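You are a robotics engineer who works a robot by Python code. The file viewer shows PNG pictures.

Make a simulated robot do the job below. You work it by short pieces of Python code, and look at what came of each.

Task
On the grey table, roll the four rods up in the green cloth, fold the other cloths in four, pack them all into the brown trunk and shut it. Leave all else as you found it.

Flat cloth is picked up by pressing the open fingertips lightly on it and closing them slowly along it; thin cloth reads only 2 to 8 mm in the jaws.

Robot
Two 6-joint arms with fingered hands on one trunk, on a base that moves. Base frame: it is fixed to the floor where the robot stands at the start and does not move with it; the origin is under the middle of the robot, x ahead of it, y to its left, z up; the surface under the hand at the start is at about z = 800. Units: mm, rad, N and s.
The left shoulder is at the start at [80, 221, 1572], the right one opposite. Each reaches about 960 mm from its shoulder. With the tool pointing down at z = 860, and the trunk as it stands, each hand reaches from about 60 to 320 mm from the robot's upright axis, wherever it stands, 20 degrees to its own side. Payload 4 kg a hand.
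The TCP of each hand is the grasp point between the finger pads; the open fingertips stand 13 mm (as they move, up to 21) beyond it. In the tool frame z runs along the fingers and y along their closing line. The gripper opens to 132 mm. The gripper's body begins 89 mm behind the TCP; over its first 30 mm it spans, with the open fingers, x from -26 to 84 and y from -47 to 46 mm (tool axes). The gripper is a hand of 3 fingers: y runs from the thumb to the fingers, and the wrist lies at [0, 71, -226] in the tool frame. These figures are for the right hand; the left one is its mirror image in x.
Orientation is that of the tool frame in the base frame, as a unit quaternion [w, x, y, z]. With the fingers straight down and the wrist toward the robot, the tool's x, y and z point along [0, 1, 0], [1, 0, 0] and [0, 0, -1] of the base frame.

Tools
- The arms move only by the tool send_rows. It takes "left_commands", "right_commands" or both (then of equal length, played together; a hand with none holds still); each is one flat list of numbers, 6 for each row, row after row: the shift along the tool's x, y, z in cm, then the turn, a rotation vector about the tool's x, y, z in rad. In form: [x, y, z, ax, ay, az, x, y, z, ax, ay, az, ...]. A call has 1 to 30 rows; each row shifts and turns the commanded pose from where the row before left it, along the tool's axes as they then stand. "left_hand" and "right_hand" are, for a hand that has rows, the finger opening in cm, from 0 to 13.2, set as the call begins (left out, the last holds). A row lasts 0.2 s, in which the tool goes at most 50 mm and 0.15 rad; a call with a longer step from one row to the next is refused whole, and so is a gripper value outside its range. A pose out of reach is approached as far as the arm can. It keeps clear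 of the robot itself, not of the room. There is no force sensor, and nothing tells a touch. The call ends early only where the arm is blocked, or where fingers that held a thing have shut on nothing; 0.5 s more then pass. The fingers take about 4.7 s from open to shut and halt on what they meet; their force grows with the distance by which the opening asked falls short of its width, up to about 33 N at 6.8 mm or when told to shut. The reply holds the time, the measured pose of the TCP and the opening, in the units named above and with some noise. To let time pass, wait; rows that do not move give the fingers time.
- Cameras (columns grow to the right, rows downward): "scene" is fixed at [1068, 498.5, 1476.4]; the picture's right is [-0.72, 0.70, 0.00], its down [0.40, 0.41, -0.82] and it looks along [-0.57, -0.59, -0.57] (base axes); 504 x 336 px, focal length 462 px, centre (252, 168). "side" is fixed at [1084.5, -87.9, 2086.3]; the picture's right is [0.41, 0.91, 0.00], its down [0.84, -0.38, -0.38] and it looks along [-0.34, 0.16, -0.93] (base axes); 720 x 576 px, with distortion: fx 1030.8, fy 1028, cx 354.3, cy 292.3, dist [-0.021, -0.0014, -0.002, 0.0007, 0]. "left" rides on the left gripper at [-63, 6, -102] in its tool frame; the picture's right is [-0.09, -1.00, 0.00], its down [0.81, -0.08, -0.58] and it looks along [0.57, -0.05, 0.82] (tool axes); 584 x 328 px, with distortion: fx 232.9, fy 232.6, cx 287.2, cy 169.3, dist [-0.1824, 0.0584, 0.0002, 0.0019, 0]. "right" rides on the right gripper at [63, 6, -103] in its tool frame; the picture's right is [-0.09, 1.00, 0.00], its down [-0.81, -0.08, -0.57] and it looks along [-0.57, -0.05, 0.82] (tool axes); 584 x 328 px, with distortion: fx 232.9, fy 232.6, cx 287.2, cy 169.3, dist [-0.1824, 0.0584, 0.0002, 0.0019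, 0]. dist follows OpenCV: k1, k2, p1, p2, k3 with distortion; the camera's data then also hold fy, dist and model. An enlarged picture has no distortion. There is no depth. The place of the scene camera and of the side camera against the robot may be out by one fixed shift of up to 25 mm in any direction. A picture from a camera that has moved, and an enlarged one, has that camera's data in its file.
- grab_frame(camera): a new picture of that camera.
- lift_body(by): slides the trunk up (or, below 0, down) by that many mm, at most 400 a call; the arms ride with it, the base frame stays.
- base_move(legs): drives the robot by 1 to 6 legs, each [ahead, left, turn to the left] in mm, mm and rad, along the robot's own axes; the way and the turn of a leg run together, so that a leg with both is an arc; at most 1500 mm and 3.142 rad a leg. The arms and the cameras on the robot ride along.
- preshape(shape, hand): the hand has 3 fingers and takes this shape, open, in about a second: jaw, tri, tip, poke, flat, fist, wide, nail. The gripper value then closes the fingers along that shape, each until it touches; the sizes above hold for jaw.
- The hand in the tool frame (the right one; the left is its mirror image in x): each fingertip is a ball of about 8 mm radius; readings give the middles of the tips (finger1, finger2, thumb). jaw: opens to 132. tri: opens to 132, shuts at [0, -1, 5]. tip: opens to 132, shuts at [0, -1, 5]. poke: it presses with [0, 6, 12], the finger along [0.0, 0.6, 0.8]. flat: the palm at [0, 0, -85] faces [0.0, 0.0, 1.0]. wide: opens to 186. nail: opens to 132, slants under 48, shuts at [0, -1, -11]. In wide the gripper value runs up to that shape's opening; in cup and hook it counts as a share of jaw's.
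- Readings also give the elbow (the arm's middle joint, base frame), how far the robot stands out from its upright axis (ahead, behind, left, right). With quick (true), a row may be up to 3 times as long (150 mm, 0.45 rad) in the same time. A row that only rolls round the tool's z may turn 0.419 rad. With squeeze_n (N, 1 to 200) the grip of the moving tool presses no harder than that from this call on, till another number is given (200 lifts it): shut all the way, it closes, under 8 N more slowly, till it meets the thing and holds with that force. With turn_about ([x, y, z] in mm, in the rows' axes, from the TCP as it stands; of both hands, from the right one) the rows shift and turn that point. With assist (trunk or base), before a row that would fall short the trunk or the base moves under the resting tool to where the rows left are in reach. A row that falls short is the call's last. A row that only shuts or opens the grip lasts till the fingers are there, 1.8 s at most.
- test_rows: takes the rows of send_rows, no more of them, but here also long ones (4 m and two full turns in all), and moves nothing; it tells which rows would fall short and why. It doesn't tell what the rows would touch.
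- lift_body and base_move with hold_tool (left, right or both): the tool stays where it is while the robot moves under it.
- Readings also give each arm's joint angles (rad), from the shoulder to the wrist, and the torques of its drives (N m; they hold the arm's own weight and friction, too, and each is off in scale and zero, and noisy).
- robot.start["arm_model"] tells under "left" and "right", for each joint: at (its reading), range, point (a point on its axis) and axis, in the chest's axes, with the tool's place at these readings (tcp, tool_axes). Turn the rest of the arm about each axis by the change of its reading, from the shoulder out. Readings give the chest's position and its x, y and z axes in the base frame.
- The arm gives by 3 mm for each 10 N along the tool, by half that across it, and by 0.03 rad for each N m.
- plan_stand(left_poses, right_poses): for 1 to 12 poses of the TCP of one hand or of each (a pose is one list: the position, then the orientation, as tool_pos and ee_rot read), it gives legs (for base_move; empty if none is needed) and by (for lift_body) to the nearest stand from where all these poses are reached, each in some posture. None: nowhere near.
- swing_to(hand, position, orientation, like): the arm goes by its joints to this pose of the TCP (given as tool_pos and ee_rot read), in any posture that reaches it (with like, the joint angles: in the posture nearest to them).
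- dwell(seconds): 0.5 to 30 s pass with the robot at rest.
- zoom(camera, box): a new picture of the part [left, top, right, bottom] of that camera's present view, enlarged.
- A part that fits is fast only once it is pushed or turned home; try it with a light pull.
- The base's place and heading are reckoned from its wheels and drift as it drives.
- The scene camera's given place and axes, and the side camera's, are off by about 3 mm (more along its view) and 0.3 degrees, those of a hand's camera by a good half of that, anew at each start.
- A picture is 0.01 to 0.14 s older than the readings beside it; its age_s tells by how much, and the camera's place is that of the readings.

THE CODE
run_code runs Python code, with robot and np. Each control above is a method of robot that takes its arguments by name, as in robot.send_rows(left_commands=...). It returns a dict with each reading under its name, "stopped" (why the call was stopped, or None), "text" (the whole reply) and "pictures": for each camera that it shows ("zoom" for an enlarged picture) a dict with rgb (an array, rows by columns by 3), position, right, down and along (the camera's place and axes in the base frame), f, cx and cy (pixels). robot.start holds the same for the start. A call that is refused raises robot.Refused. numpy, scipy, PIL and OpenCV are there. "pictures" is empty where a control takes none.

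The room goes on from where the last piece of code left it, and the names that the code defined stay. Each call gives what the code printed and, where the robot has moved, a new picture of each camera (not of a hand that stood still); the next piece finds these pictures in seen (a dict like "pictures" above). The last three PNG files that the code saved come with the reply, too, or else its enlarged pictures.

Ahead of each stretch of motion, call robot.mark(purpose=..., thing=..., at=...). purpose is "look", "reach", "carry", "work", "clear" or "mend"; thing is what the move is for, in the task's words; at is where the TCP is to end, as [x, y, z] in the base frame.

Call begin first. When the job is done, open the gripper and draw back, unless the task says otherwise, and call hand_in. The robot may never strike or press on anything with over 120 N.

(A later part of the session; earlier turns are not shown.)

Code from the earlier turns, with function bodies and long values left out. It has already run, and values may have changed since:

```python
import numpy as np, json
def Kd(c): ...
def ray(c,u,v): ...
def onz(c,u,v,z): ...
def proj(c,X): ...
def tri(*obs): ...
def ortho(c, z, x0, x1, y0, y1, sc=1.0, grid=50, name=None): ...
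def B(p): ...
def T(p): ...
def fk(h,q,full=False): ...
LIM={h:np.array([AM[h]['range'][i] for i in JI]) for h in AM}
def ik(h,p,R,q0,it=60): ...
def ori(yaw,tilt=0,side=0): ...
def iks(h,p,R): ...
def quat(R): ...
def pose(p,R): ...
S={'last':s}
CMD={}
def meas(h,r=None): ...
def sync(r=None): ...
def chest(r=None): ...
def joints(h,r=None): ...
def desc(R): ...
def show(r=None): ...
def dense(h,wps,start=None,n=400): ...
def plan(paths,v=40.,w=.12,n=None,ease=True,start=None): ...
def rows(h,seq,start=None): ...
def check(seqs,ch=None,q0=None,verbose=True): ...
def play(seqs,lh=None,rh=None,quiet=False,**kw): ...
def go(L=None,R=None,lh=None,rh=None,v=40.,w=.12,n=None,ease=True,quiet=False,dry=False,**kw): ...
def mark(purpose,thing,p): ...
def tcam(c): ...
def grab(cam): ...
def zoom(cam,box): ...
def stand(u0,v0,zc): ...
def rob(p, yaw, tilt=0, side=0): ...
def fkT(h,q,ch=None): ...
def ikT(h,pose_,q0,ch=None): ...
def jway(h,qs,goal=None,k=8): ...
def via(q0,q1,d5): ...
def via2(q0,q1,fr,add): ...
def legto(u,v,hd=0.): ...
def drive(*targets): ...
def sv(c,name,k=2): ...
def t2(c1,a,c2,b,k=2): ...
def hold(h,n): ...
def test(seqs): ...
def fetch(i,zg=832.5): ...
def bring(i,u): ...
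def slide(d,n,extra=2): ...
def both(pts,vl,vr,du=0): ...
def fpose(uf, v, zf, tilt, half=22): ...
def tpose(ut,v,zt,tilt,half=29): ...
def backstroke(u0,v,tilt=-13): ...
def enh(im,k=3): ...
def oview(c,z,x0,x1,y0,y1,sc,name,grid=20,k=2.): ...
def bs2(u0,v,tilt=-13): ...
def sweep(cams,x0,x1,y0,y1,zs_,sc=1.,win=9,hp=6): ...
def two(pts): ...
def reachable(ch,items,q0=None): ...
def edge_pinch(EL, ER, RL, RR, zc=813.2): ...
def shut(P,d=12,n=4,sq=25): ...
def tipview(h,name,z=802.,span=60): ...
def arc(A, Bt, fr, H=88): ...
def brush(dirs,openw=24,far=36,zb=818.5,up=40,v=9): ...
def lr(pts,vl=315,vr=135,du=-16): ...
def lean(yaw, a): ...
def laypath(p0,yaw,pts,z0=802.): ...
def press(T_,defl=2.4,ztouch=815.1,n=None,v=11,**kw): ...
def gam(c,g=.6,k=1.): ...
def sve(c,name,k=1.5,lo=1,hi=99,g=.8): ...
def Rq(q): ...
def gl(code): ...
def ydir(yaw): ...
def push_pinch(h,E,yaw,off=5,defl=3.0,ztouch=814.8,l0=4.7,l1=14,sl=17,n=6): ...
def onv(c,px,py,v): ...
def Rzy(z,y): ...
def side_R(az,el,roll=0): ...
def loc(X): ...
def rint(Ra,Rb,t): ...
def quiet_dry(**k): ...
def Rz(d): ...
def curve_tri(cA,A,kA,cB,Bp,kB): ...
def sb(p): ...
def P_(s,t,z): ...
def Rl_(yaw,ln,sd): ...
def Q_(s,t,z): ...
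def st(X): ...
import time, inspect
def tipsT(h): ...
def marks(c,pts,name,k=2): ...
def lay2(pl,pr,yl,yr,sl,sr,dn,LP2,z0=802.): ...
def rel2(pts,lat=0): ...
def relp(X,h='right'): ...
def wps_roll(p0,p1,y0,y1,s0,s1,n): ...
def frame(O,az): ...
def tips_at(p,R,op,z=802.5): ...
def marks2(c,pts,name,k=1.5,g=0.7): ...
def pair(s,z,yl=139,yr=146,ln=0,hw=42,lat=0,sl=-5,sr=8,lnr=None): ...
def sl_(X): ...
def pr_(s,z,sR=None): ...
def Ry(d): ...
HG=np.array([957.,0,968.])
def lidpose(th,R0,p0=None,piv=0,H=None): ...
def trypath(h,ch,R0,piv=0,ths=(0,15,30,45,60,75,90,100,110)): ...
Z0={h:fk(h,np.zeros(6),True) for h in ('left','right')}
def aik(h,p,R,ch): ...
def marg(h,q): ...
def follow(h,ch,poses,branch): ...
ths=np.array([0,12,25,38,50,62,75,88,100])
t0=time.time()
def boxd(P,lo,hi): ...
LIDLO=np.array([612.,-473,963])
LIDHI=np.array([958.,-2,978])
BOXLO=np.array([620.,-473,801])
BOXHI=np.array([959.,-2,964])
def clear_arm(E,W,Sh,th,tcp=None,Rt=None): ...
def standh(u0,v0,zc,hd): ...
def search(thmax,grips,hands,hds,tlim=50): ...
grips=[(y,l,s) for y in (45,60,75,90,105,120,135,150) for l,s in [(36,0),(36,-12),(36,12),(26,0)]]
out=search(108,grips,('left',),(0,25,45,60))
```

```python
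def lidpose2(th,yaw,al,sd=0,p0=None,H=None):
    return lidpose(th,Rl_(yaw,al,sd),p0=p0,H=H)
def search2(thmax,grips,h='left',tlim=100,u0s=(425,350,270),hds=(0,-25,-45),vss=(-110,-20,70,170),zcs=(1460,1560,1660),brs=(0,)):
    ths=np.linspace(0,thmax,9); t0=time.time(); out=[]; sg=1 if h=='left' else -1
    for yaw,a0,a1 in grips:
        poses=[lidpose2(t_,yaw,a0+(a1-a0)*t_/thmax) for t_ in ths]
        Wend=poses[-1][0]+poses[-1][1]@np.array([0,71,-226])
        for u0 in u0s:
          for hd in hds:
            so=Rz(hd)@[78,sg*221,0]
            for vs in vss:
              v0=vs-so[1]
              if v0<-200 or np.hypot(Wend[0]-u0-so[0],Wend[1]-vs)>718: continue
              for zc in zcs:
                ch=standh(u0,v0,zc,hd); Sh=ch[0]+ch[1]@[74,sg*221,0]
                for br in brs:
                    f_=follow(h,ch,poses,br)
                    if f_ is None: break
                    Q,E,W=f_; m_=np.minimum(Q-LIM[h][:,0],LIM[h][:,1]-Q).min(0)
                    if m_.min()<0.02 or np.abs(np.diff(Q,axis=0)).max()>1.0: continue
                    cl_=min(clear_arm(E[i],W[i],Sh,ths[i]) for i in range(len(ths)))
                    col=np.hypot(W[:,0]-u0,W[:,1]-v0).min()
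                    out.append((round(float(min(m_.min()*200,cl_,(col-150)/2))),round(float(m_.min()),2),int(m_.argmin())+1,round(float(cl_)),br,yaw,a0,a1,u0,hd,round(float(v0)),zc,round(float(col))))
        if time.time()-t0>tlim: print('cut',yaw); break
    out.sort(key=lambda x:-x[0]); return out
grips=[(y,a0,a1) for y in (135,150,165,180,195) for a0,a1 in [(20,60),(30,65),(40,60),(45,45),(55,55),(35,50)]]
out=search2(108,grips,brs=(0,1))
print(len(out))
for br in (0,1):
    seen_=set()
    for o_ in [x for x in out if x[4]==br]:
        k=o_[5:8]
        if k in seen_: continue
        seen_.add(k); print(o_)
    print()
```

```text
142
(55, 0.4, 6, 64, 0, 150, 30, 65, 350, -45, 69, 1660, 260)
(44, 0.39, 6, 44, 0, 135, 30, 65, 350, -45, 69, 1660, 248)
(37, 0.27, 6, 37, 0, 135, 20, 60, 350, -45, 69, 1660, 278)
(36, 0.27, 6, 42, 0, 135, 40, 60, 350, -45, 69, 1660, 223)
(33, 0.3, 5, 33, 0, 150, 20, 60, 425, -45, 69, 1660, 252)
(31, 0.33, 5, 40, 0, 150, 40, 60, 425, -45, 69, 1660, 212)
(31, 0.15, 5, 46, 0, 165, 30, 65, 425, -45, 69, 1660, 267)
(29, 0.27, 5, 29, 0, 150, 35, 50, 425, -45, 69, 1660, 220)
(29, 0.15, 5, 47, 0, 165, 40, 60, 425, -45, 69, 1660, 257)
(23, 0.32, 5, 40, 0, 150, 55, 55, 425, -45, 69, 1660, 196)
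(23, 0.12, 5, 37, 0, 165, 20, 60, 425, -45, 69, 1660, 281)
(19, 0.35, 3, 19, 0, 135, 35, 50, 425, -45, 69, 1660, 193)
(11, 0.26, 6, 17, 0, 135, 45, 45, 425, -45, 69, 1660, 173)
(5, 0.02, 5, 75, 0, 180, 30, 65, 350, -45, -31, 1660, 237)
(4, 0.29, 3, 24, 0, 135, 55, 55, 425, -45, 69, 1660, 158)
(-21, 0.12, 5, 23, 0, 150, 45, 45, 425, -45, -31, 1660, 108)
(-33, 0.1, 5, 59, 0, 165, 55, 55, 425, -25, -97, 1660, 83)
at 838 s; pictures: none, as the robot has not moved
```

```python
grips=[(y,a0,a1) for y in (125,140,155,170) for a0,a1 in [(30,60),(38,58),(45,45),(55,55)]]
out=search2(108,grips,u0s=(420,350,280),hds=(-30,-45,-60),vss=(70,130,190,250,310),zcs=(1530,1583),tlim=110)
print(len(out))
cnt={}
for o_ in out:
    k=o_[5:8]; cnt[k]=cnt.get(k,0)+1
    if cnt[k]<=2: print(o_)
```

```text
298
(24, 0.15, 5, 24, 0, 155, 38, 58, 350, -60, 147, 1583, 324)
(23, 0.13, 3, 23, 0, 140, 30, 60, 280, -60, 27, 1583, 273)
(20, 0.47, 5, 20, 0, 140, 38, 58, 420, -45, 209, 1583, 330)
(20, 0.15, 5, 20, 0, 155, 30, 60, 350, -60, 147, 1583, 339)
(19, 0.47, 5, 19, 0, 140, 30, 60, 420, -45, 209, 1583, 347)
(19, 0.09, 5, 25, 0, 155, 38, 58, 350, -45, 29, 1583, 217)
(18, 0.25, 3, 18, 0, 155, 30, 60, 420, -60, 267, 1583, 437)
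(17, 0.3, 3, 17, 0, 140, 38, 58, 350, -45, 89, 1583, 246)
(17, 0.08, 5, 21, 0, 155, 55, 55, 350, -60, 87, 1583, 246)
(16, 0.36, 3, 16, 0, 140, 55, 55, 420, -30, 98, 1583, 197)
(16, 0.47, 5, 16, 0, 140, 55, 55, 420, -60, 267, 1583, 364)
(16, 0.14, 5, 20, 0, 155, 55, 55, 420, -30, 38, 1583, 182)
(12, 0.47, 6, 12, 0, 125, 30, 60, 420, -30, 158, 1583, 280)
(12, 0.39, 6, 12, 0, 125, 38, 58, 420, -30, 158, 1583, 260)
(8, 0.56, 3, 8, 0, 125, 30, 60, 420, -45, 209, 1583, 328)
(8, 0.55, 3, 8, 0, 125, 38, 58, 420, -45, 209, 1583, 308)
(8, 0.49, 6, 8, 0, 125, 55, 55, 420, -45, 209, 1583, 278)
(6, 0.49, 3, 6, 0, 125, 55, 55, 420, -60, 267, 1583, 334)
(-11, 0.32, 6, -11, 0, 125, 45, 45, 420, -45, 149, 1583, 238)
(-11, 0.32, 5, -11, 0, 140, 45, 45, 420, -60, 207, 1583, 317)
(-12, 0.45, 6, -12, 0, 125, 45, 45, 420, -60, 267, 1530, 349)
(-16, 0.04, 5, -16, 0, 155, 45, 45, 420, -60, 147, 1583, 299)
(-19, 0.25, 5, -19, 0, 140, 45, 45, 420, -45, 89, 1583, 202)
at 838 s; pictures: none, as the robot has not moved
```

```python
cl=grab('left'); p_,R_=meas('left')
def toolpt(c,px,py,x0):
    o_,d_=ray(c,px,py); o_=R_.T@(o_-p_); d_=R_.T@d_; k_=(x0-o_[0])/d_[0]; return o_+k_*d_
for nm_,px,x0 in [('tipL',(447,258),-12),('dip',(368,257),-22),('pip',(255,342),-24),('thumb tip',(718,320),0),('thumb dip',(760,372),-10),('thumb pip',(897,438),-12)]:
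    print(nm_,np.round(toolpt(cl,px[0]/2,px[1]/2,x0),1))
sve(cl,'left.png',2,g=0.7)
```

```text
tipL [-12.   33.4   1.2]
dip [-22.   43.9 -20.8]
pip [-24.   48.6 -53.2]
thumb tip [  0.  -38.1   1.7]
thumb dip [-10.  -35.1 -33. ]
thumb pip [-12.  -54.3 -51.9]
at 838 s; pictures: left.png
```

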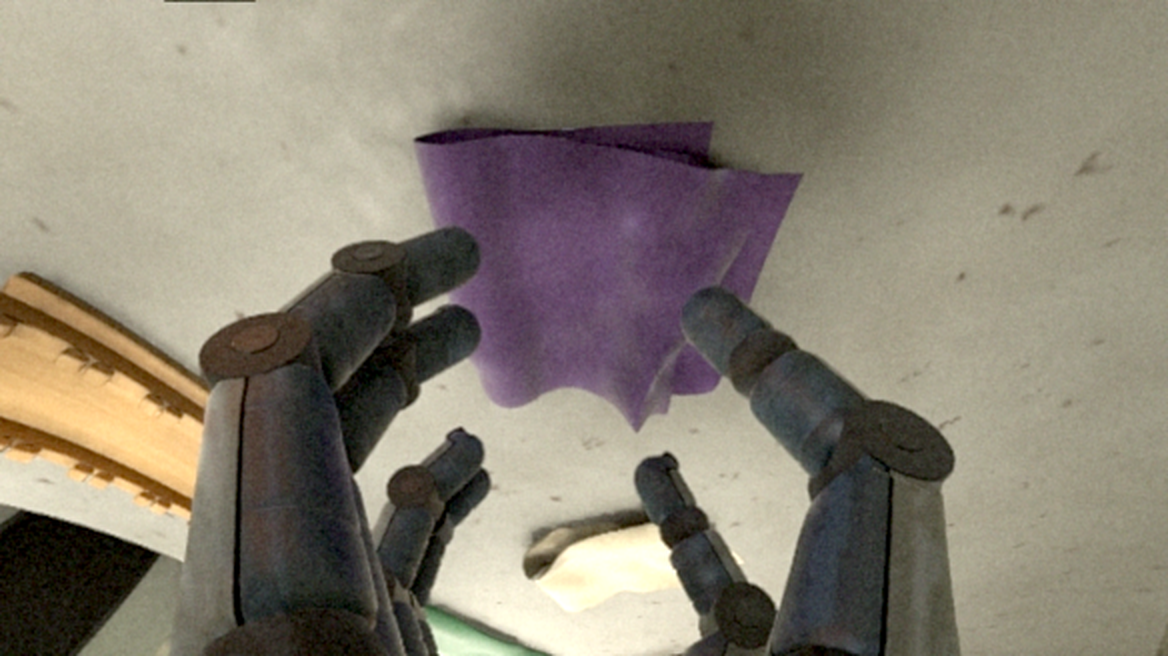

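```python
grips=[(y,a0,a1) for y in (132,140,148,156) for a0,a1 in [(58,58),(55,65)]]
out=search2(110,grips,u0s=(390,360,330),hds=(-35,-45,-55),vss=(130,180,230,280,330),zcs=(1580,),tlim=110)
print(len(out))
cnt={}
for o_ in out:
    k=o_[5:8]; cnt[k]=cnt.get(k,0)+1
    if cnt[k]<=4: print(o_)
```

```text
141
(39, 0.29, 3, 39, 0, 148, 55, 65, 330, -55, 117, 1580, 264)
(37, 0.19, 5, 41, 0, 156, 55, 65, 360, -45, 79, 1580, 238)
(35, 0.34, 5, 36, 0, 148, 55, 65, 390, -35, 94, 1580, 221)
(35, 0.21, 5, 35, 0, 156, 55, 65, 390, -45, 129, 1580, 280)
(34, 0.27, 3, 34, 0, 140, 55, 65, 330, -45, 79, 1580, 220)
(34, 0.33, 5, 34, 0, 148, 55, 65, 360, -55, 167, 1580, 300)
(34, 0.17, 3, 36, 0, 148, 55, 65, 330, -55, 67, 1580, 221)
(34, 0.17, 5, 36, 0, 156, 55, 65, 360, -55, 117, 1580, 274)
(30, 0.29, 3, 30, 0, 140, 55, 65, 360, -55, 217, 1580, 329)
(30, 0.26, 3, 30, 0, 140, 55, 65, 330, -55, 117, 1580, 251)
(30, 0.15, 5, 30, 0, 156, 55, 65, 390, -45, 79, 1580, 230)
(28, 0.37, 3, 28, 0, 140, 55, 65, 360, -45, 129, 1580, 247)
(27, 0.28, 3, 27, 0, 132, 55, 65, 390, -45, 229, 1580, 316)
(25, 0.55, 3, 25, 0, 132, 55, 65, 390, -55, 267, 1580, 352)
(25, 0.33, 3, 25, 0, 132, 55, 65, 360, -45, 179, 1580, 281)
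(24, 0.48, 3, 24, 0, 132, 55, 65, 390, -35, 144, 1580, 236)
(22, 0.24, 5, 22, 0, 148, 58, 58, 360, -55, 117, 1580, 250)
(22, 0.12, 5, 22, 0, 156, 58, 58, 390, -45, 79, 1580, 228)
(20, 0.15, 3, 20, 0, 140, 58, 58, 330, -55, 67, 1580, 208)
(20, 0.13, 3, 20, 0, 148, 58, 58, 360, -55, 67, 1580, 203)
(19, 0.1, 5, 29, 0, 156, 58, 58, 360, -45, 29, 1580, 188)
(18, 0.25, 3, 18, 0, 140, 58, 58, 360, -45, 79, 1580, 200)
(17, 0.22, 5, 17, 0, 148, 58, 58, 390, -45, 79, 1580, 204)
(17, 0.1, 5, 17, 0, 156, 58, 58, 390, -55, 117, 1580, 266)
(16, 0.08, 5, 24, 0, 156, 58, 58, 360, -55, 67, 1580, 224)
(15, 0.16, 3, 15, 0, 132, 58, 58, 330, -45, 29, 1580, 184)
(15, 0.27, 5, 15, 0, 148, 58, 58, 390, -55, 167, 1580, 290)
(14, 0.25, 3, 14, 0, 132, 58, 58, 390, -45, 179, 1580, 266)
(14, 0.34, 3, 14, 0, 140, 58, 58, 390, -45, 129, 1580, 233)
(14, 0.23, 3, 14, 0, 140, 58, 58, 360, -55, 117, 1580, 233)
(13, 0.25, 3, 13, 0, 132, 58, 58, 330, -55, 117, 1580, 242)
(12, 0.15, 3, 12, 0, 132, 58, 58, 330, -55, 67, 1580, 207)
at 838 s; pictures: none, as the robot has not moved
```

```python
KN=np.array([640.,-239.,1003.])
chT=standh(362,115,1580,-45); Sh=chT[0]+chT[1]@[74,221,0]
for th in (0,15,30,45,60,75,90,100,110,116):
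    ss=aik('left',*lidpose2(th,148,55+10*min(th,110)/110),chT)
    if ss: q,e,w=ss[0]; print(th,np.round(q,2),np.round(e),np.round(w),round(clear_arm(e,w,Sh,th)))
Rg=Rl_(148,55,0)
pre=(KN+np.array([0,0,45])-45*Rg[:,2],Rg)
qpre=aik('left',*pre,chT)[0][0]; print('pre',np.round(pre[0]),np.round(qpre,2))
restR=(chT[0]+chT[1]@[370,-320,-410],Rz(-45)@Rl_(140,0,0))
qr=aik('right',*restR,chT)[0]; print('rest',np.round(restR[0]),np.round(qr[0],2),np.round(qr[1]),np.round(qr[2]))
print(np.round(joints('left'),2),np.round(joints('right'),2))
```

```text
0 [-1.14  0.    1.29 -1.72 -1.4  -1.26] [ 559.  179. 1206.] [ 449. -120. 1074.] 134
15 [-1.03 -0.1   1.76 -1.43 -1.27 -1.56] [ 573.  215. 1203.] [ 491. -119. 1197.] 115
30 [-0.82 -0.09  2.07 -1.04 -1.23 -1.88] [ 573.  210. 1204.] [ 563. -118. 1306.] 94
45 [-0.53  0.04  2.21 -0.61 -1.34 -2.17] [ 587.  163. 1207.] [ 659. -117. 1394.] 73
60 [-0.24  0.25  2.15 -0.23 -1.53 -2.31] [ 641.  104. 1227.] [ 774. -117. 1455.] 47
75 [-0.01  0.46  1.91  0.07 -1.65 -2.33] [ 716.   71. 1263.] [ 900. -116. 1485.] 33
90 [ 0.16  0.68  1.52  0.29 -1.65 -2.34] [ 788.   60. 1313.] [1031. -115. 1483.] 39
100 [ 0.24  0.85  1.13  0.4  -1.58 -2.39] [ 835.   56. 1361.] [1115. -115. 1463.] 54
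110 [ 0.3   1.22  0.28  0.51 -1.3  -2.57] [ 896.   44. 1490.] [1196. -115. 1430.] 105
pre [ 609. -219. 1074.] [-1.24 -0.07  1.58 -1.67 -1.48 -1.5 ]
rest [ 400. -376. 1170.] [ 0.22 -0.21  2.47 -0.3  -1.62 -2.78] [ 240.  -63. 1206.] [ 394. -305. 1396.]
[-0.33  0.35  1.67  0.26 -1.37  2.84] [-0.46  0.2   1.87 -0.55 -1.6  -2.15]
at 838 s; pictures: none, as the robot has not moved
```

```python
def jpath(h,q1,n,ch=None):
    q0=np.array(joints(h)); fs_=np.linspace(0,1,n+1)[1:]; fs_=0.55*fs_+0.45*(fs_*fs_*(3-2*fs_))
    off0=CMD[h][0]-fkT(h,q0)[0]; out=[]
    for f_ in fs_:
        p_,R_=fkT(h,q0*(1-f_)+q1*f_); U_,_,V_=np.linalg.svd(R_); out.append((p_+off0*(1-f_),U_@V_))
    return out
chT=standh(372,100,1580,-45)
pre=(KN+np.array([0,0,55])-45*Rg[:,2],Rg)
qpre=aik('left',*pre,chT)[0][0]; print(np.round(qpre,2))
mark('reach','trunk lid',pre[0])
r=robot.lift_body(by=245); sync(r); print(chest()[0])
seqs={'left':jpath('left',qpre,18),'right':jpath('right',qr[0],12)}
seqs['right']+=[seqs['right'][-1]]*6
print([np.round(x[0]).tolist() for x in seqs['left'][::2]])
check(seqs)
if test(seqs):
    play(seqs,lh=24,quick=True)
```

```text
[-1.29 -0.1   1.63 -1.66 -1.52 -1.53]
[ 433.42107616  534.94772711 1578.3       ]
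[[1021.0, 557.0, 1112.0], [1027.0, 578.0, 1102.0], [1038.0, 580.0, 1114.0], [1041.0, 545.0, 1136.0], [1016.0, 481.0, 1142.0], [965.0, 428.0, 1119.0], [908.0, 415.0, 1086.0], [863.0, 436.0, 1068.0], [834.0, 467.0, 1074.0]]
left 18 rows; ik err 0.0 margins [0.58 1.05 0.92 1.2  0.49 0.32] max dq 0.30 end [-1.29 -0.1   1.63 -1.66 -1.52 -1.53]
right 18 rows; ik err 0.0 margins [1.45 0.94 0.09 2.33 0.39 0.22] max dq 0.07 end [ 0.22 -0.21  2.47 -0.3  -1.62 -2.78]
every row is in reach
t 846.0 stopped None
  left [ 823.2  477.8 1082.7] yaw -167 tilt 54 side 11 err [-0.1 -1.1  0.8] open 24.0 tips [[-11.5, 19.7, 4.7], [10.9, 20.1, 4.3], [0.6, -19.9, 4.0]] q [-1.3  -0.1   1.64 -1.67 -1.53 -1.53]
  right [ 805.3  214.4 1168.2] yaw 140 tilt 0 side -0 err [ 0.8 -0.9  0.3] open 53.8 tips [[11.8, 34.7, 5.5], [-12.4, 34.8, 4.2], [-0.2, -35.8, 4.7]] q [ 0.22 -0.22  2.48 -0.3  -1.61 -2.79]
at 846 s; pictures: scene, right, left, side
```

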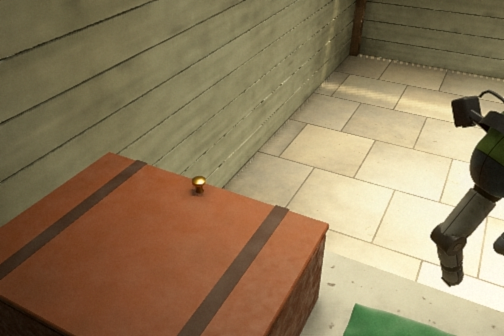

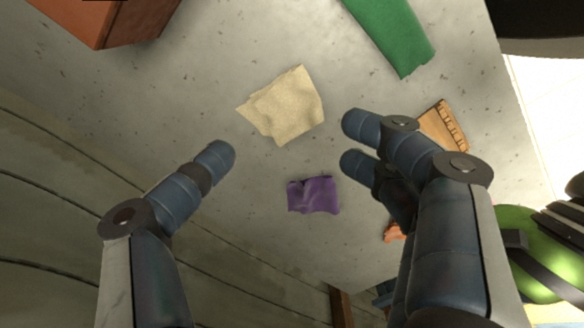

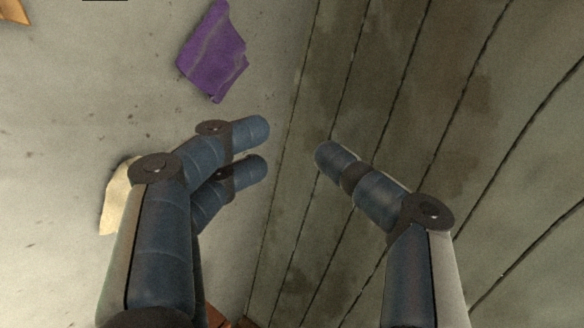

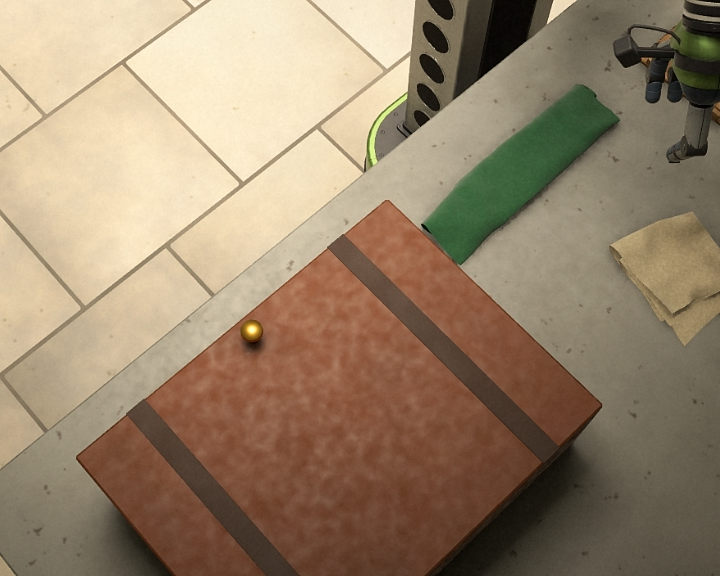

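```python
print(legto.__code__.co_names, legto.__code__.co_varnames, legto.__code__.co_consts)
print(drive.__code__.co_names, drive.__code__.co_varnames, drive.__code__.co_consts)
print(S['last']['robot x, y, heading'], np.round(T(np.r_[S['last']['robot x, y, heading'][:2],0]),1))
print(legto(372,100), legto(372,100,-45), legto(372,100,np.radians(-45)))
```

```text
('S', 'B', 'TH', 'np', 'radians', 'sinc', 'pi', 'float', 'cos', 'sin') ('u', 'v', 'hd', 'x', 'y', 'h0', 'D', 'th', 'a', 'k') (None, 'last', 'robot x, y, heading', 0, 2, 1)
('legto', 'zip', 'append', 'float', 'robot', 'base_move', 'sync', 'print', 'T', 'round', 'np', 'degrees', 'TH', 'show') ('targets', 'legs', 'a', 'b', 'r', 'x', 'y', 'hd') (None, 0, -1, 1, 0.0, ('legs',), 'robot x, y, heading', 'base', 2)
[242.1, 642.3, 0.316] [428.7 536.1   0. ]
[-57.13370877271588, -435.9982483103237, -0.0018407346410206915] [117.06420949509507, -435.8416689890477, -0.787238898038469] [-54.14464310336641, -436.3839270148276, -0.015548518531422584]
at 846 s; pictures: none, as the robot has not moved
```

```python
def legs_to(*targets):
    x,y,h0=S['last']['robot x, y, heading']; P=T(np.array([x,y,0.]))[:2]; hd=np.degrees(h0)-18.0; legs=[]
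    for u_,v_,h_ in targets:
        th=np.radians(h_-hd); Dl=Rz(-(hd+(h_-hd)/2))[:2,:2]@(np.array([u_,v_])-P)/np.sinc(th/2/np.pi)
        legs.append([float(Dl[0]),float(Dl[1]),float(th)]); P=np.array([u_,v_],float); hd=h_
    return legs
print(legs_to((372,100,-45)))
lg=legs_to((375,330,0),(370,103,-45)); print(lg)
r=robot.base_move(legs=lg); sync(r); show(); print(chest(), r['stopped'])
cl=grab('left'); cr=grab('right'); cs=grab('side'); cc=grab('scene')
sv(cl,'left.png',2); sv(cr,'right.png',2)
```

```text
[[117.064209495095, -435.84166898904783, -0.787238898038469]]
[[-53.92202513607462, -206.00107435478262, -0.0018407346410206841], [84.40239430076778, -217.1729903243476, -0.7853981633974483]]
t 849.9 stopped None
  left [ 613.2 -214.8 1082.9] yaw 149 tilt 45 side -25 err [0. 0. 0.] open 24.0 tips [[-11.5, 19.7, 4.7], [10.9, 20.1, 4.3], [0.6, -19.9, 4.0]] q [-1.3  -0.1   1.64 -1.67 -1.53 -1.53]
  right [ 415.6 -390.2 1168.7] yaw 96 tilt 0 side -0 err [0. 0. 0.] open 53.8 tips [[11.8, 34.7, 5.5], [-12.4, 34.8, 4.2], [-0.2, -35.8, 4.7]] q [ 0.22 -0.22  2.48 -0.29 -1.61 -2.79]
(array([ 373.18558749,  100.70832781, 1578.3       ]), array([[ 7.14786184e-01,  6.99307630e-01,  1.10556501e-03],
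       [-6.99307630e-01,  7.14786184e-01,  1.66511264e-04],
       [-7.00000000e-04, -9.00000000e-04,  1.00000000e+00]])) None
at 850 s; pictures: scene, right, left, side, left.png, right.png
```

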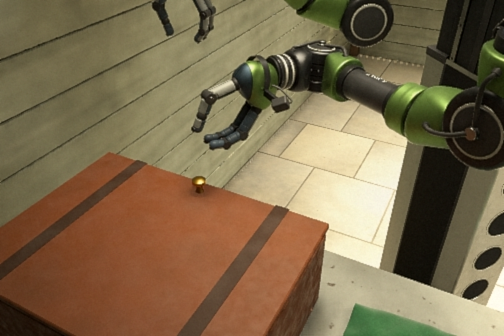

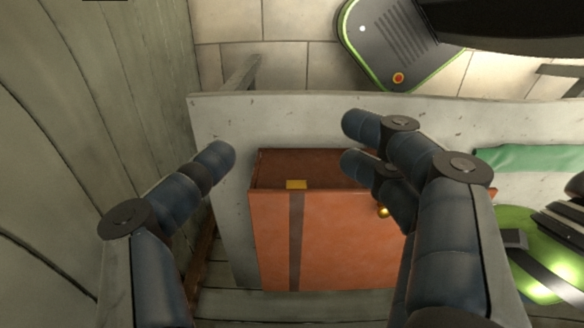

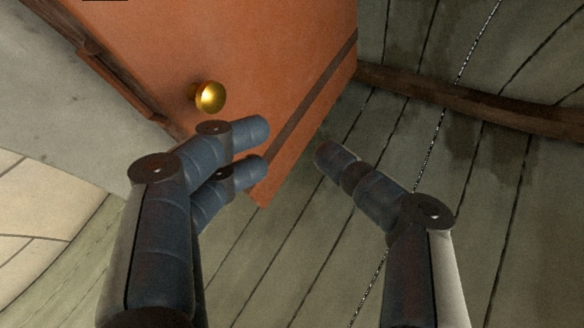

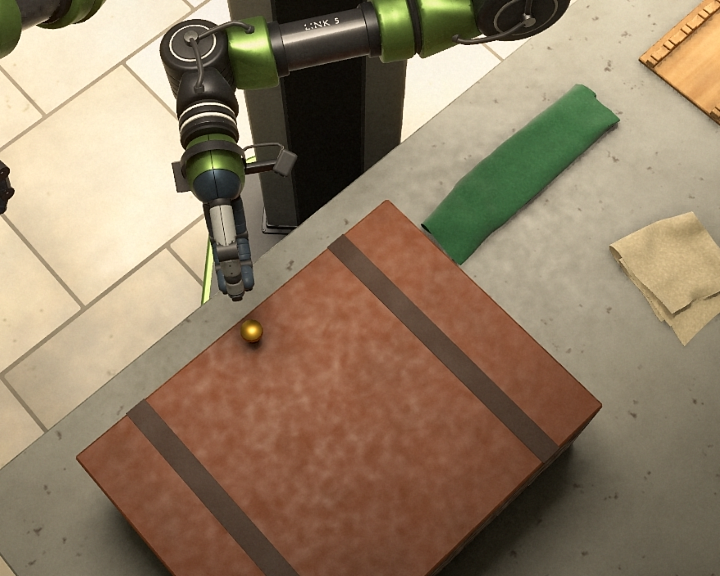

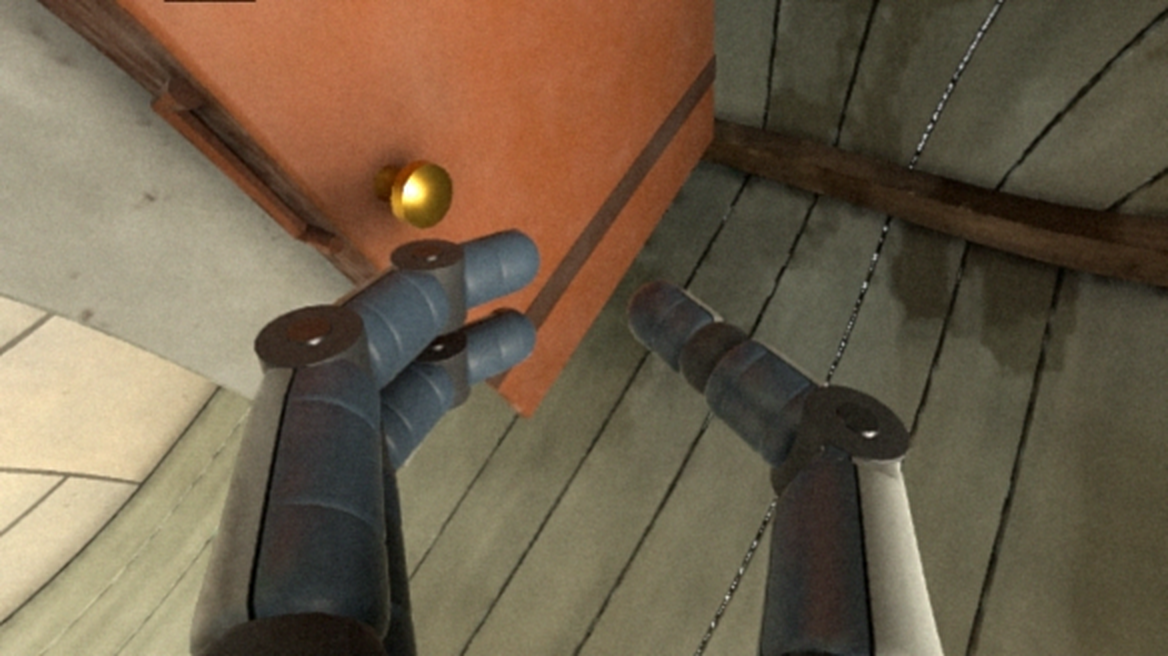

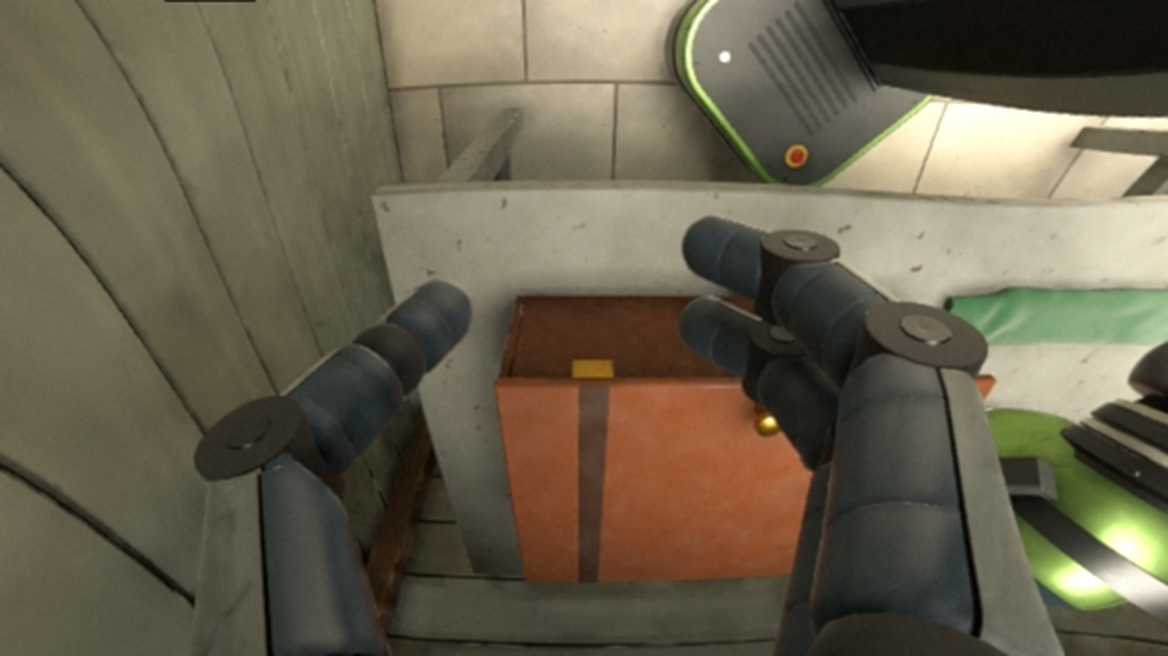

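```python
zl=zoom('left',[170,66,250,126]); sv(zl,'zl.png',1.5)
zr=zoom('right',[355,190,415,235]); sv(zr,'zr.png',1.5)
zr2=zoom('right',[230,135,350,305]); sve(zr2,'zr2.png',2.2)
```

```text
at 850 s; pictures: zl.png, zr.png, zr2.png
```

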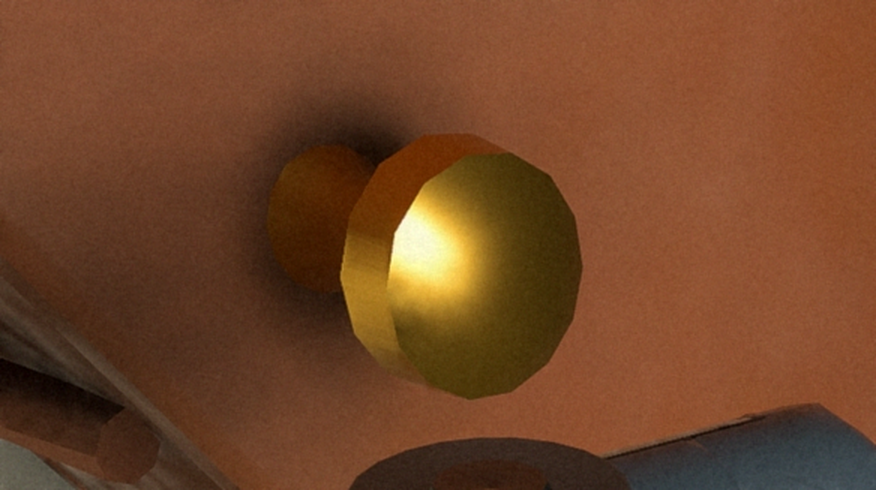

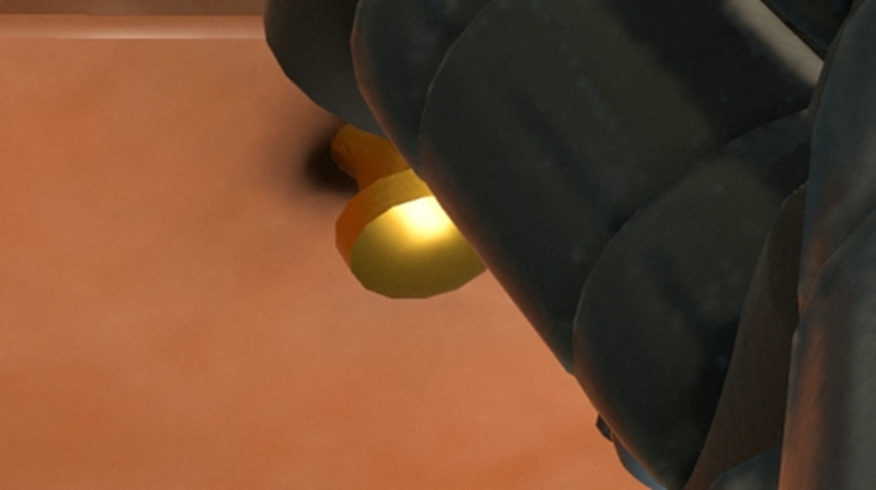

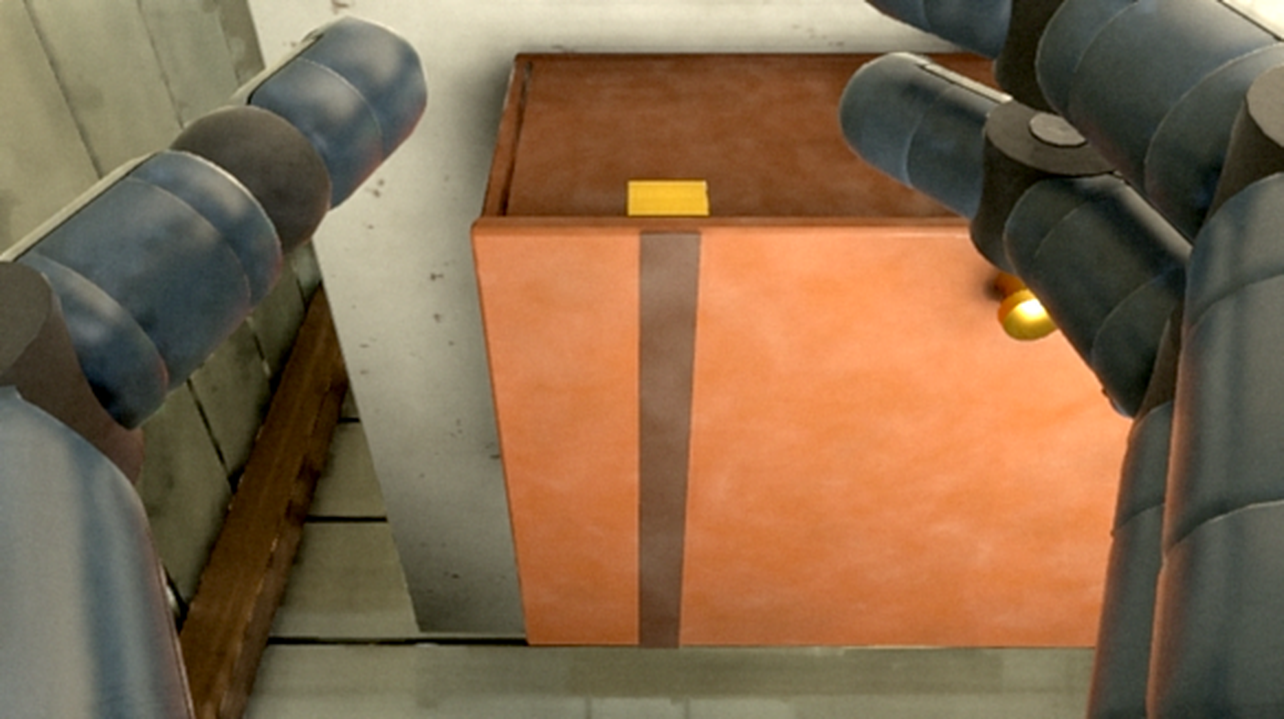

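```python
Kt,e=tri((zl,485/1.5,276/1.5),(zr,421/1.5,247/1.5)); print('rim top centre',np.round(Kt,1),e)
dl_=np.linalg.norm(Kt-zl['position']); print('dia',248/1.5*dl_/zl['f'])
o_,d_=ray(zl,325/1.5,219/1.5); d_=d_/np.linalg.norm(d_); k_=((Kt[:2]-o_[:2])@d_[:2])/(d_[:2]@d_[:2]); print('foot',np.round(o_+k_*d_,1))
FR,e=tri((cl,527/2,418/2),(zr2,474/2.2,235/2.2)); print('FR',np.round(FR,1),e)
BR,e=tri((cl,714/2,135/2),(zr2,528/2.2,644/2.2)); print('BR',np.round(BR,1),e)
zt=FR[2]
for px in [(474,235),(960,235),(528,644),(1085,646)]: print(np.round(onz(zr2,px[0]/2.2,px[1]/2.2,zt),1))
print('foot FR',np.round(onz(zr2,517/2.2,54/2.2,801),1),np.round(onz(zr2,980/2.2,53/2.2,801),1))
print('FL',np.round(onz(cr,995/2,380/2,zt),1))
```

```text
rim top centre [ 634.7 -222.3  998.7] [0.2, 0.2]
dia 27.78536009874727
foot [ 634.5 -222.4  973.8]
FR [ 613.2 -457.   973.8] [0.2, 0.2]
BR [ 970.8 -453.1  971.7] [1.7, 1.7]
[ 613.5 -457.1  973.8]
[ 609.6 -250.7  973.8]
[ 962.5 -452.5  973.8]
[955.3 -95.4 973.8]
foot FR [ 624.8 -458.2  801. ] [ 619.8 -187.9  801. ]
FL [603.2   9.3 973.8]
at 850 s; pictures: none, as the robot has not moved
```

```python
KX=np.array([634.6,-222.3,0.]); yawK=149; rho=ydir(yawK); Rg=Rl_(yawK,55,0)
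mark('reach','trunk lid',KX+4*rho+[0,0,1002])
seqs=plan({'left':[(KX+42*rho+[0,0,1030],Rg),(KX+30*rho+[0,0,1006],Rg)]},v=18)
check(seqs)
s2={'left':seqs['left']+[(KX+4*rho+[0,0,1000],Rg)],'right':[CMD['right']]*(len(seqs['left'])+1)}
assert test(s2)
play(seqs)
cl=grab('left')
zl=zoom('left',[200,80,370,200]); sv(zl,'zl.png',1.5)
z4=zoom('scene',[170,140,250,205]); sv(z4,'z4.png',1.8)
```

```text
left 7 rows; ik err 0.0 margins [0.53 1.06 0.95 1.2  0.42 1.49] max dq 0.06 end [-1.31 -0.05  1.36 -1.66 -1.56 -1.31]
every row is in reach
t 851.8 stopped None
  left [ 608.2 -208.1 1006.1] yaw 149 tilt 45 side -25 err [-0.7 -1.3  0.1] open 24.0 tips [[-11.5, 19.7, 4.7], [10.9, 20.1, 4.3], [0.6, -19.9, 4.0]] q [-1.32 -0.06  1.37 -1.66 -1.57 -1.31]
  right [ 414.7 -391.8 1168.1] yaw 96 tilt 0 side -0 err [-0.8 -1.6 -0.6] open 53.8 tips [[11.8, 34.7, 5.5], [-12.4, 34.8, 4.2], [-0.2, -35.8, 4.7]] q [ 0.22 -0.22  2.48 -0.3  -1.61 -2.79]
at 852 s; pictures: scene, left, side, zl.png, z4.png
```

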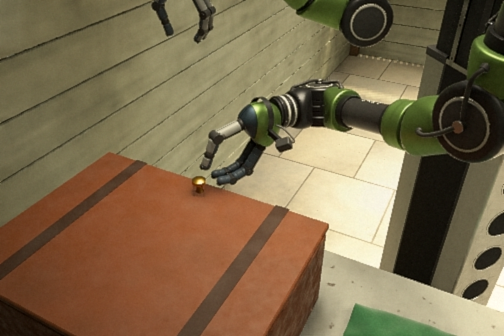

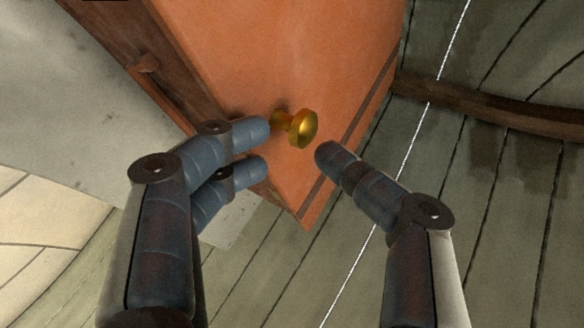

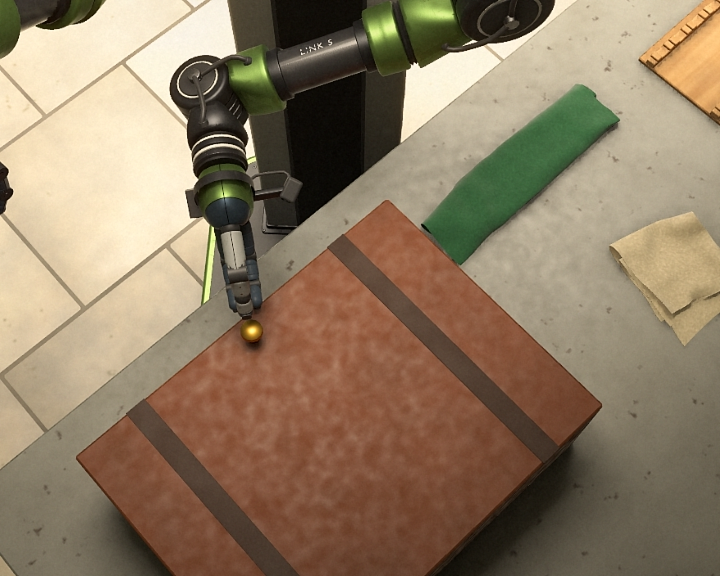

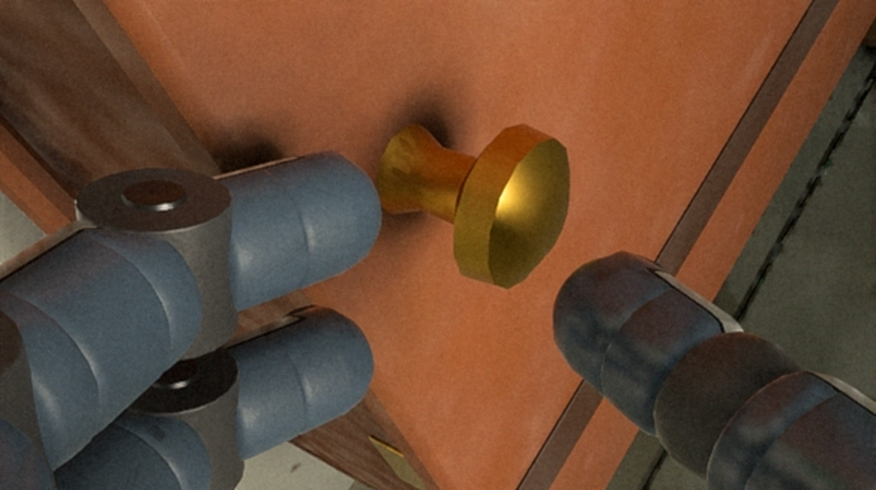

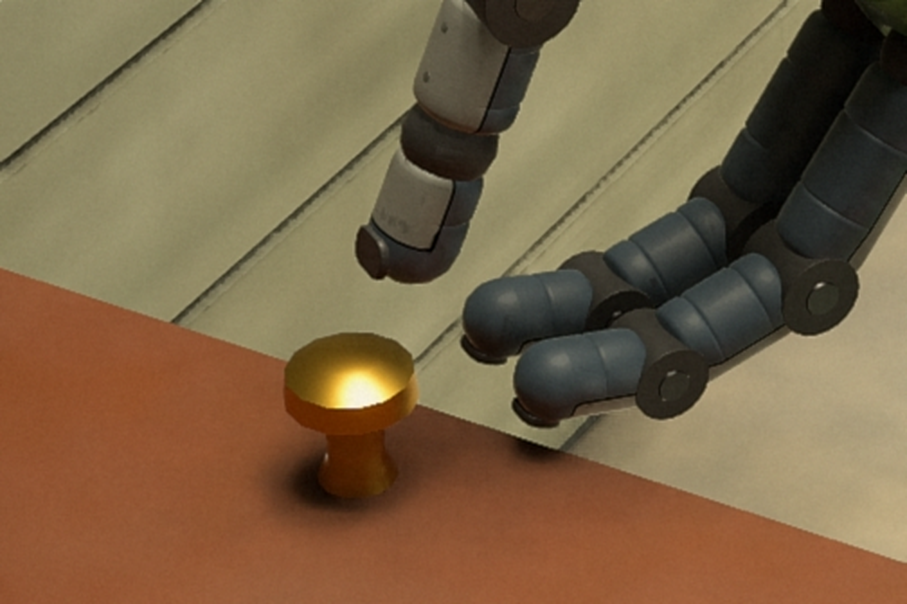

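```python
o_,d_=ray(zl,530/1.5,213/1.5); d_=d_/np.linalg.norm(d_); k_=(Kt-o_)@d_; print(np.round(o_+k_*d_-Kt,1))
print(np.round(tipsT('left'),1))
ofs=np.array([0.5,1.2,0])
seqs=plan({'left':[(KX+16*rho+[0,0,1004.5]+ofs,Rg),(KX+5*rho+[0,0,1003.5]+ofs,Rg)]},n=4)
play(seqs,quiet=True)
seqs=plan({'left':[(KX+4.5*rho+[0,0,1000.8]+ofs,Rg)]},n=3); seqs['left']+=[seqs['left'][-1]]*2
play(seqs,lh=0,squeeze_n=25)
print(np.round(tipsT('left')-KX,1))
zl=zoom('left',[200,80,370,200]); sv(zl,'zl.png',1.5)
z4=zoom('scene',[170,140,250,205]); sv(z4,'z4.png',1.8)
```

```text
[ 0.8 -0.   1. ]
[[ 607.8 -194.4  987.3]
 [ 595.8 -213.3  987.1]
 [ 620.4 -216.2 1020.2]]
t 855.6 stopped None
  left [ 629.9 -219.9 1003. ] yaw 149 tilt 45 side -25 err [-1.4 -1.1  2.2] open 11.0 tips [[-11.9, 16.6, 3.9], [12.3, 15.0, 4.4], [0.3, -5.7, 1.8]] q [-1.24 -0.05  1.35 -1.69 -1.5  -1.29]
  right [ 414.7 -391.3 1168.3] yaw 96 tilt 0 side -0 err [-0.9 -1.1 -0.4] open 53.8 tips [[11.8, 34.7, 5.5], [-12.4, 34.8, 4.2], [-0.2, -35.8, 4.7]] q [ 0.22 -0.22  2.48 -0.3  -1.61 -2.79]
[[-3.9000e+00  1.5800e+01  9.8710e+02]
 [-1.5300e+01 -5.6000e+00  9.8810e+02]
 [-8.0000e-01 -3.0000e-01  1.0067e+03]]
at 856 s; pictures: scene, left, side, zl.png, z4.png
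```

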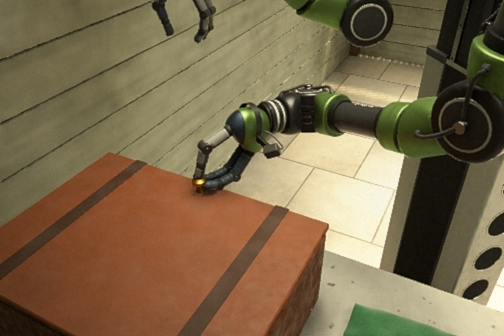

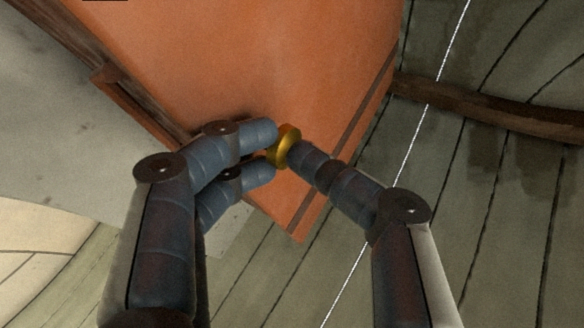

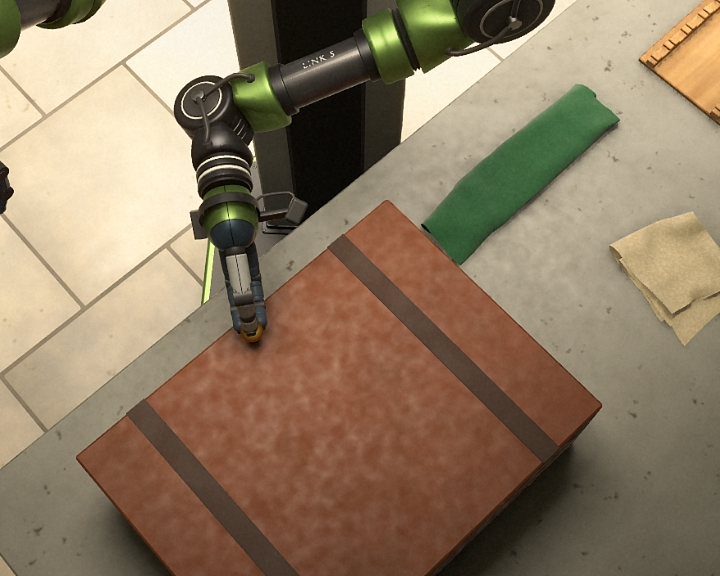

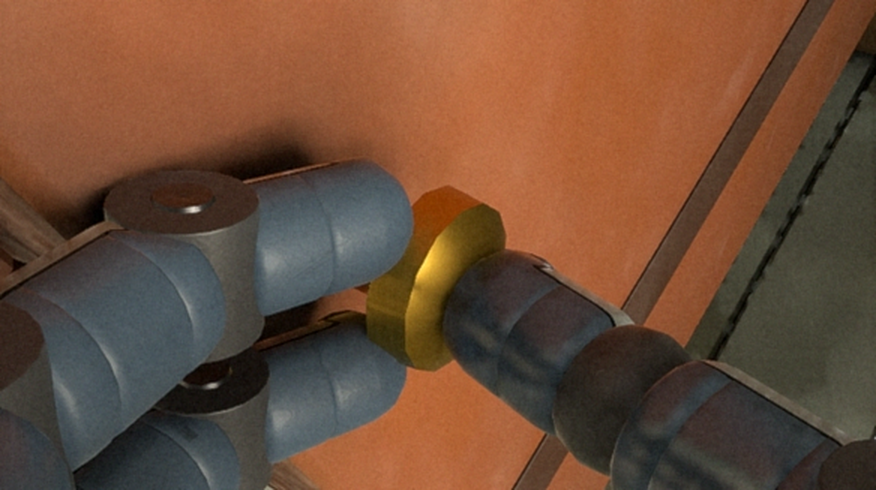

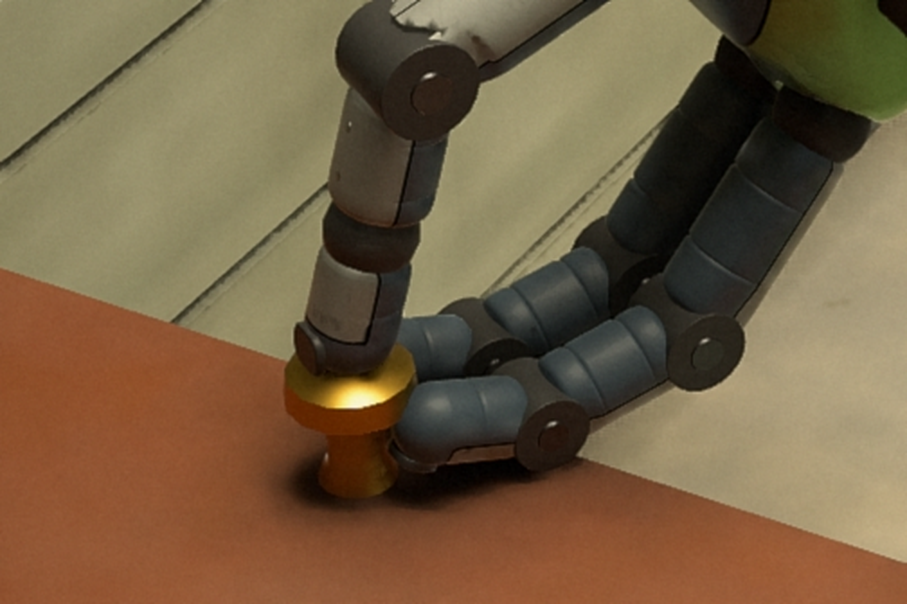

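```python
PSI=1.1
HG=KX+321*(Rz(PSI)@[1,0,0])+[0,0,964]
P0=meas('left')[0]-np.array([-0.7,-1.3,0.1])
def lidp(th,piv=10,H=None):
    H=HG if H is None else H
    Rh=Rz(PSI)@Ry(th)@Rz(-PSI)
    al=55+piv*np.clip((th-15)/65,0,1)
    R1=Rl_(yawK,al,0); Kc=np.array([KX[0],KX[1],996.])
    p1=Kc+R1@Rg.T@(P0-Kc)
    return H+Rh@(p1-H), Rh@R1
def liderr(th):
    Rh=Rz(PSI)@Ry(th); e_=Rh.T@(meas('left')[0]-CMD['left'][0]); return np.round(e_,1)
mark('work','trunk lid',lidp(100)[0])
seqs={'left':[lidp(t_) for t_ in (0.3,1,2,3.5,5.5,8,10.5,13,14.5,15)]}
check(seqs)
play(seqs)
print('radial, side, normal',liderr(15), S['last']['left_joint torques'])
```

```text
left 10 rows; ik err 0.0 margins [0.64 0.99 0.72 1.19 0.52 1.42] max dq 0.08 end [-1.1  -0.16  1.85 -1.4  -1.35 -1.58]
t 858.2 stopped None
  left [ 650.9 -219.3 1085.9] yaw 157 tilt 32 side -25 err [-0.8 -1.1  0.2] open 10.0 tips [[-12.0, 16.5, 5.3], [12.1, 15.8, 5.6], [-0.2, -4.7, 1.2]] q [-1.12 -0.17  1.85 -1.41 -1.36 -1.58]
  right [ 414.6 -391.6 1168.2] yaw 96 tilt 0 side -0 err [-1.  -1.4 -0.5] open 53.8 tips [[11.8, 34.7, 5.5], [-12.4, 34.8, 4.2], [-0.2, -35.8, 4.7]] q [ 0.22 -0.22  2.48 -0.3  -1.61 -2.79]
radial, side, normal [-0.9 -1.1 -0. ] [2.07, 4.88, 0.84, 13.62, -1.92, 0.01, 0.11]
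at 858 s; pictures: scene, left, side
```

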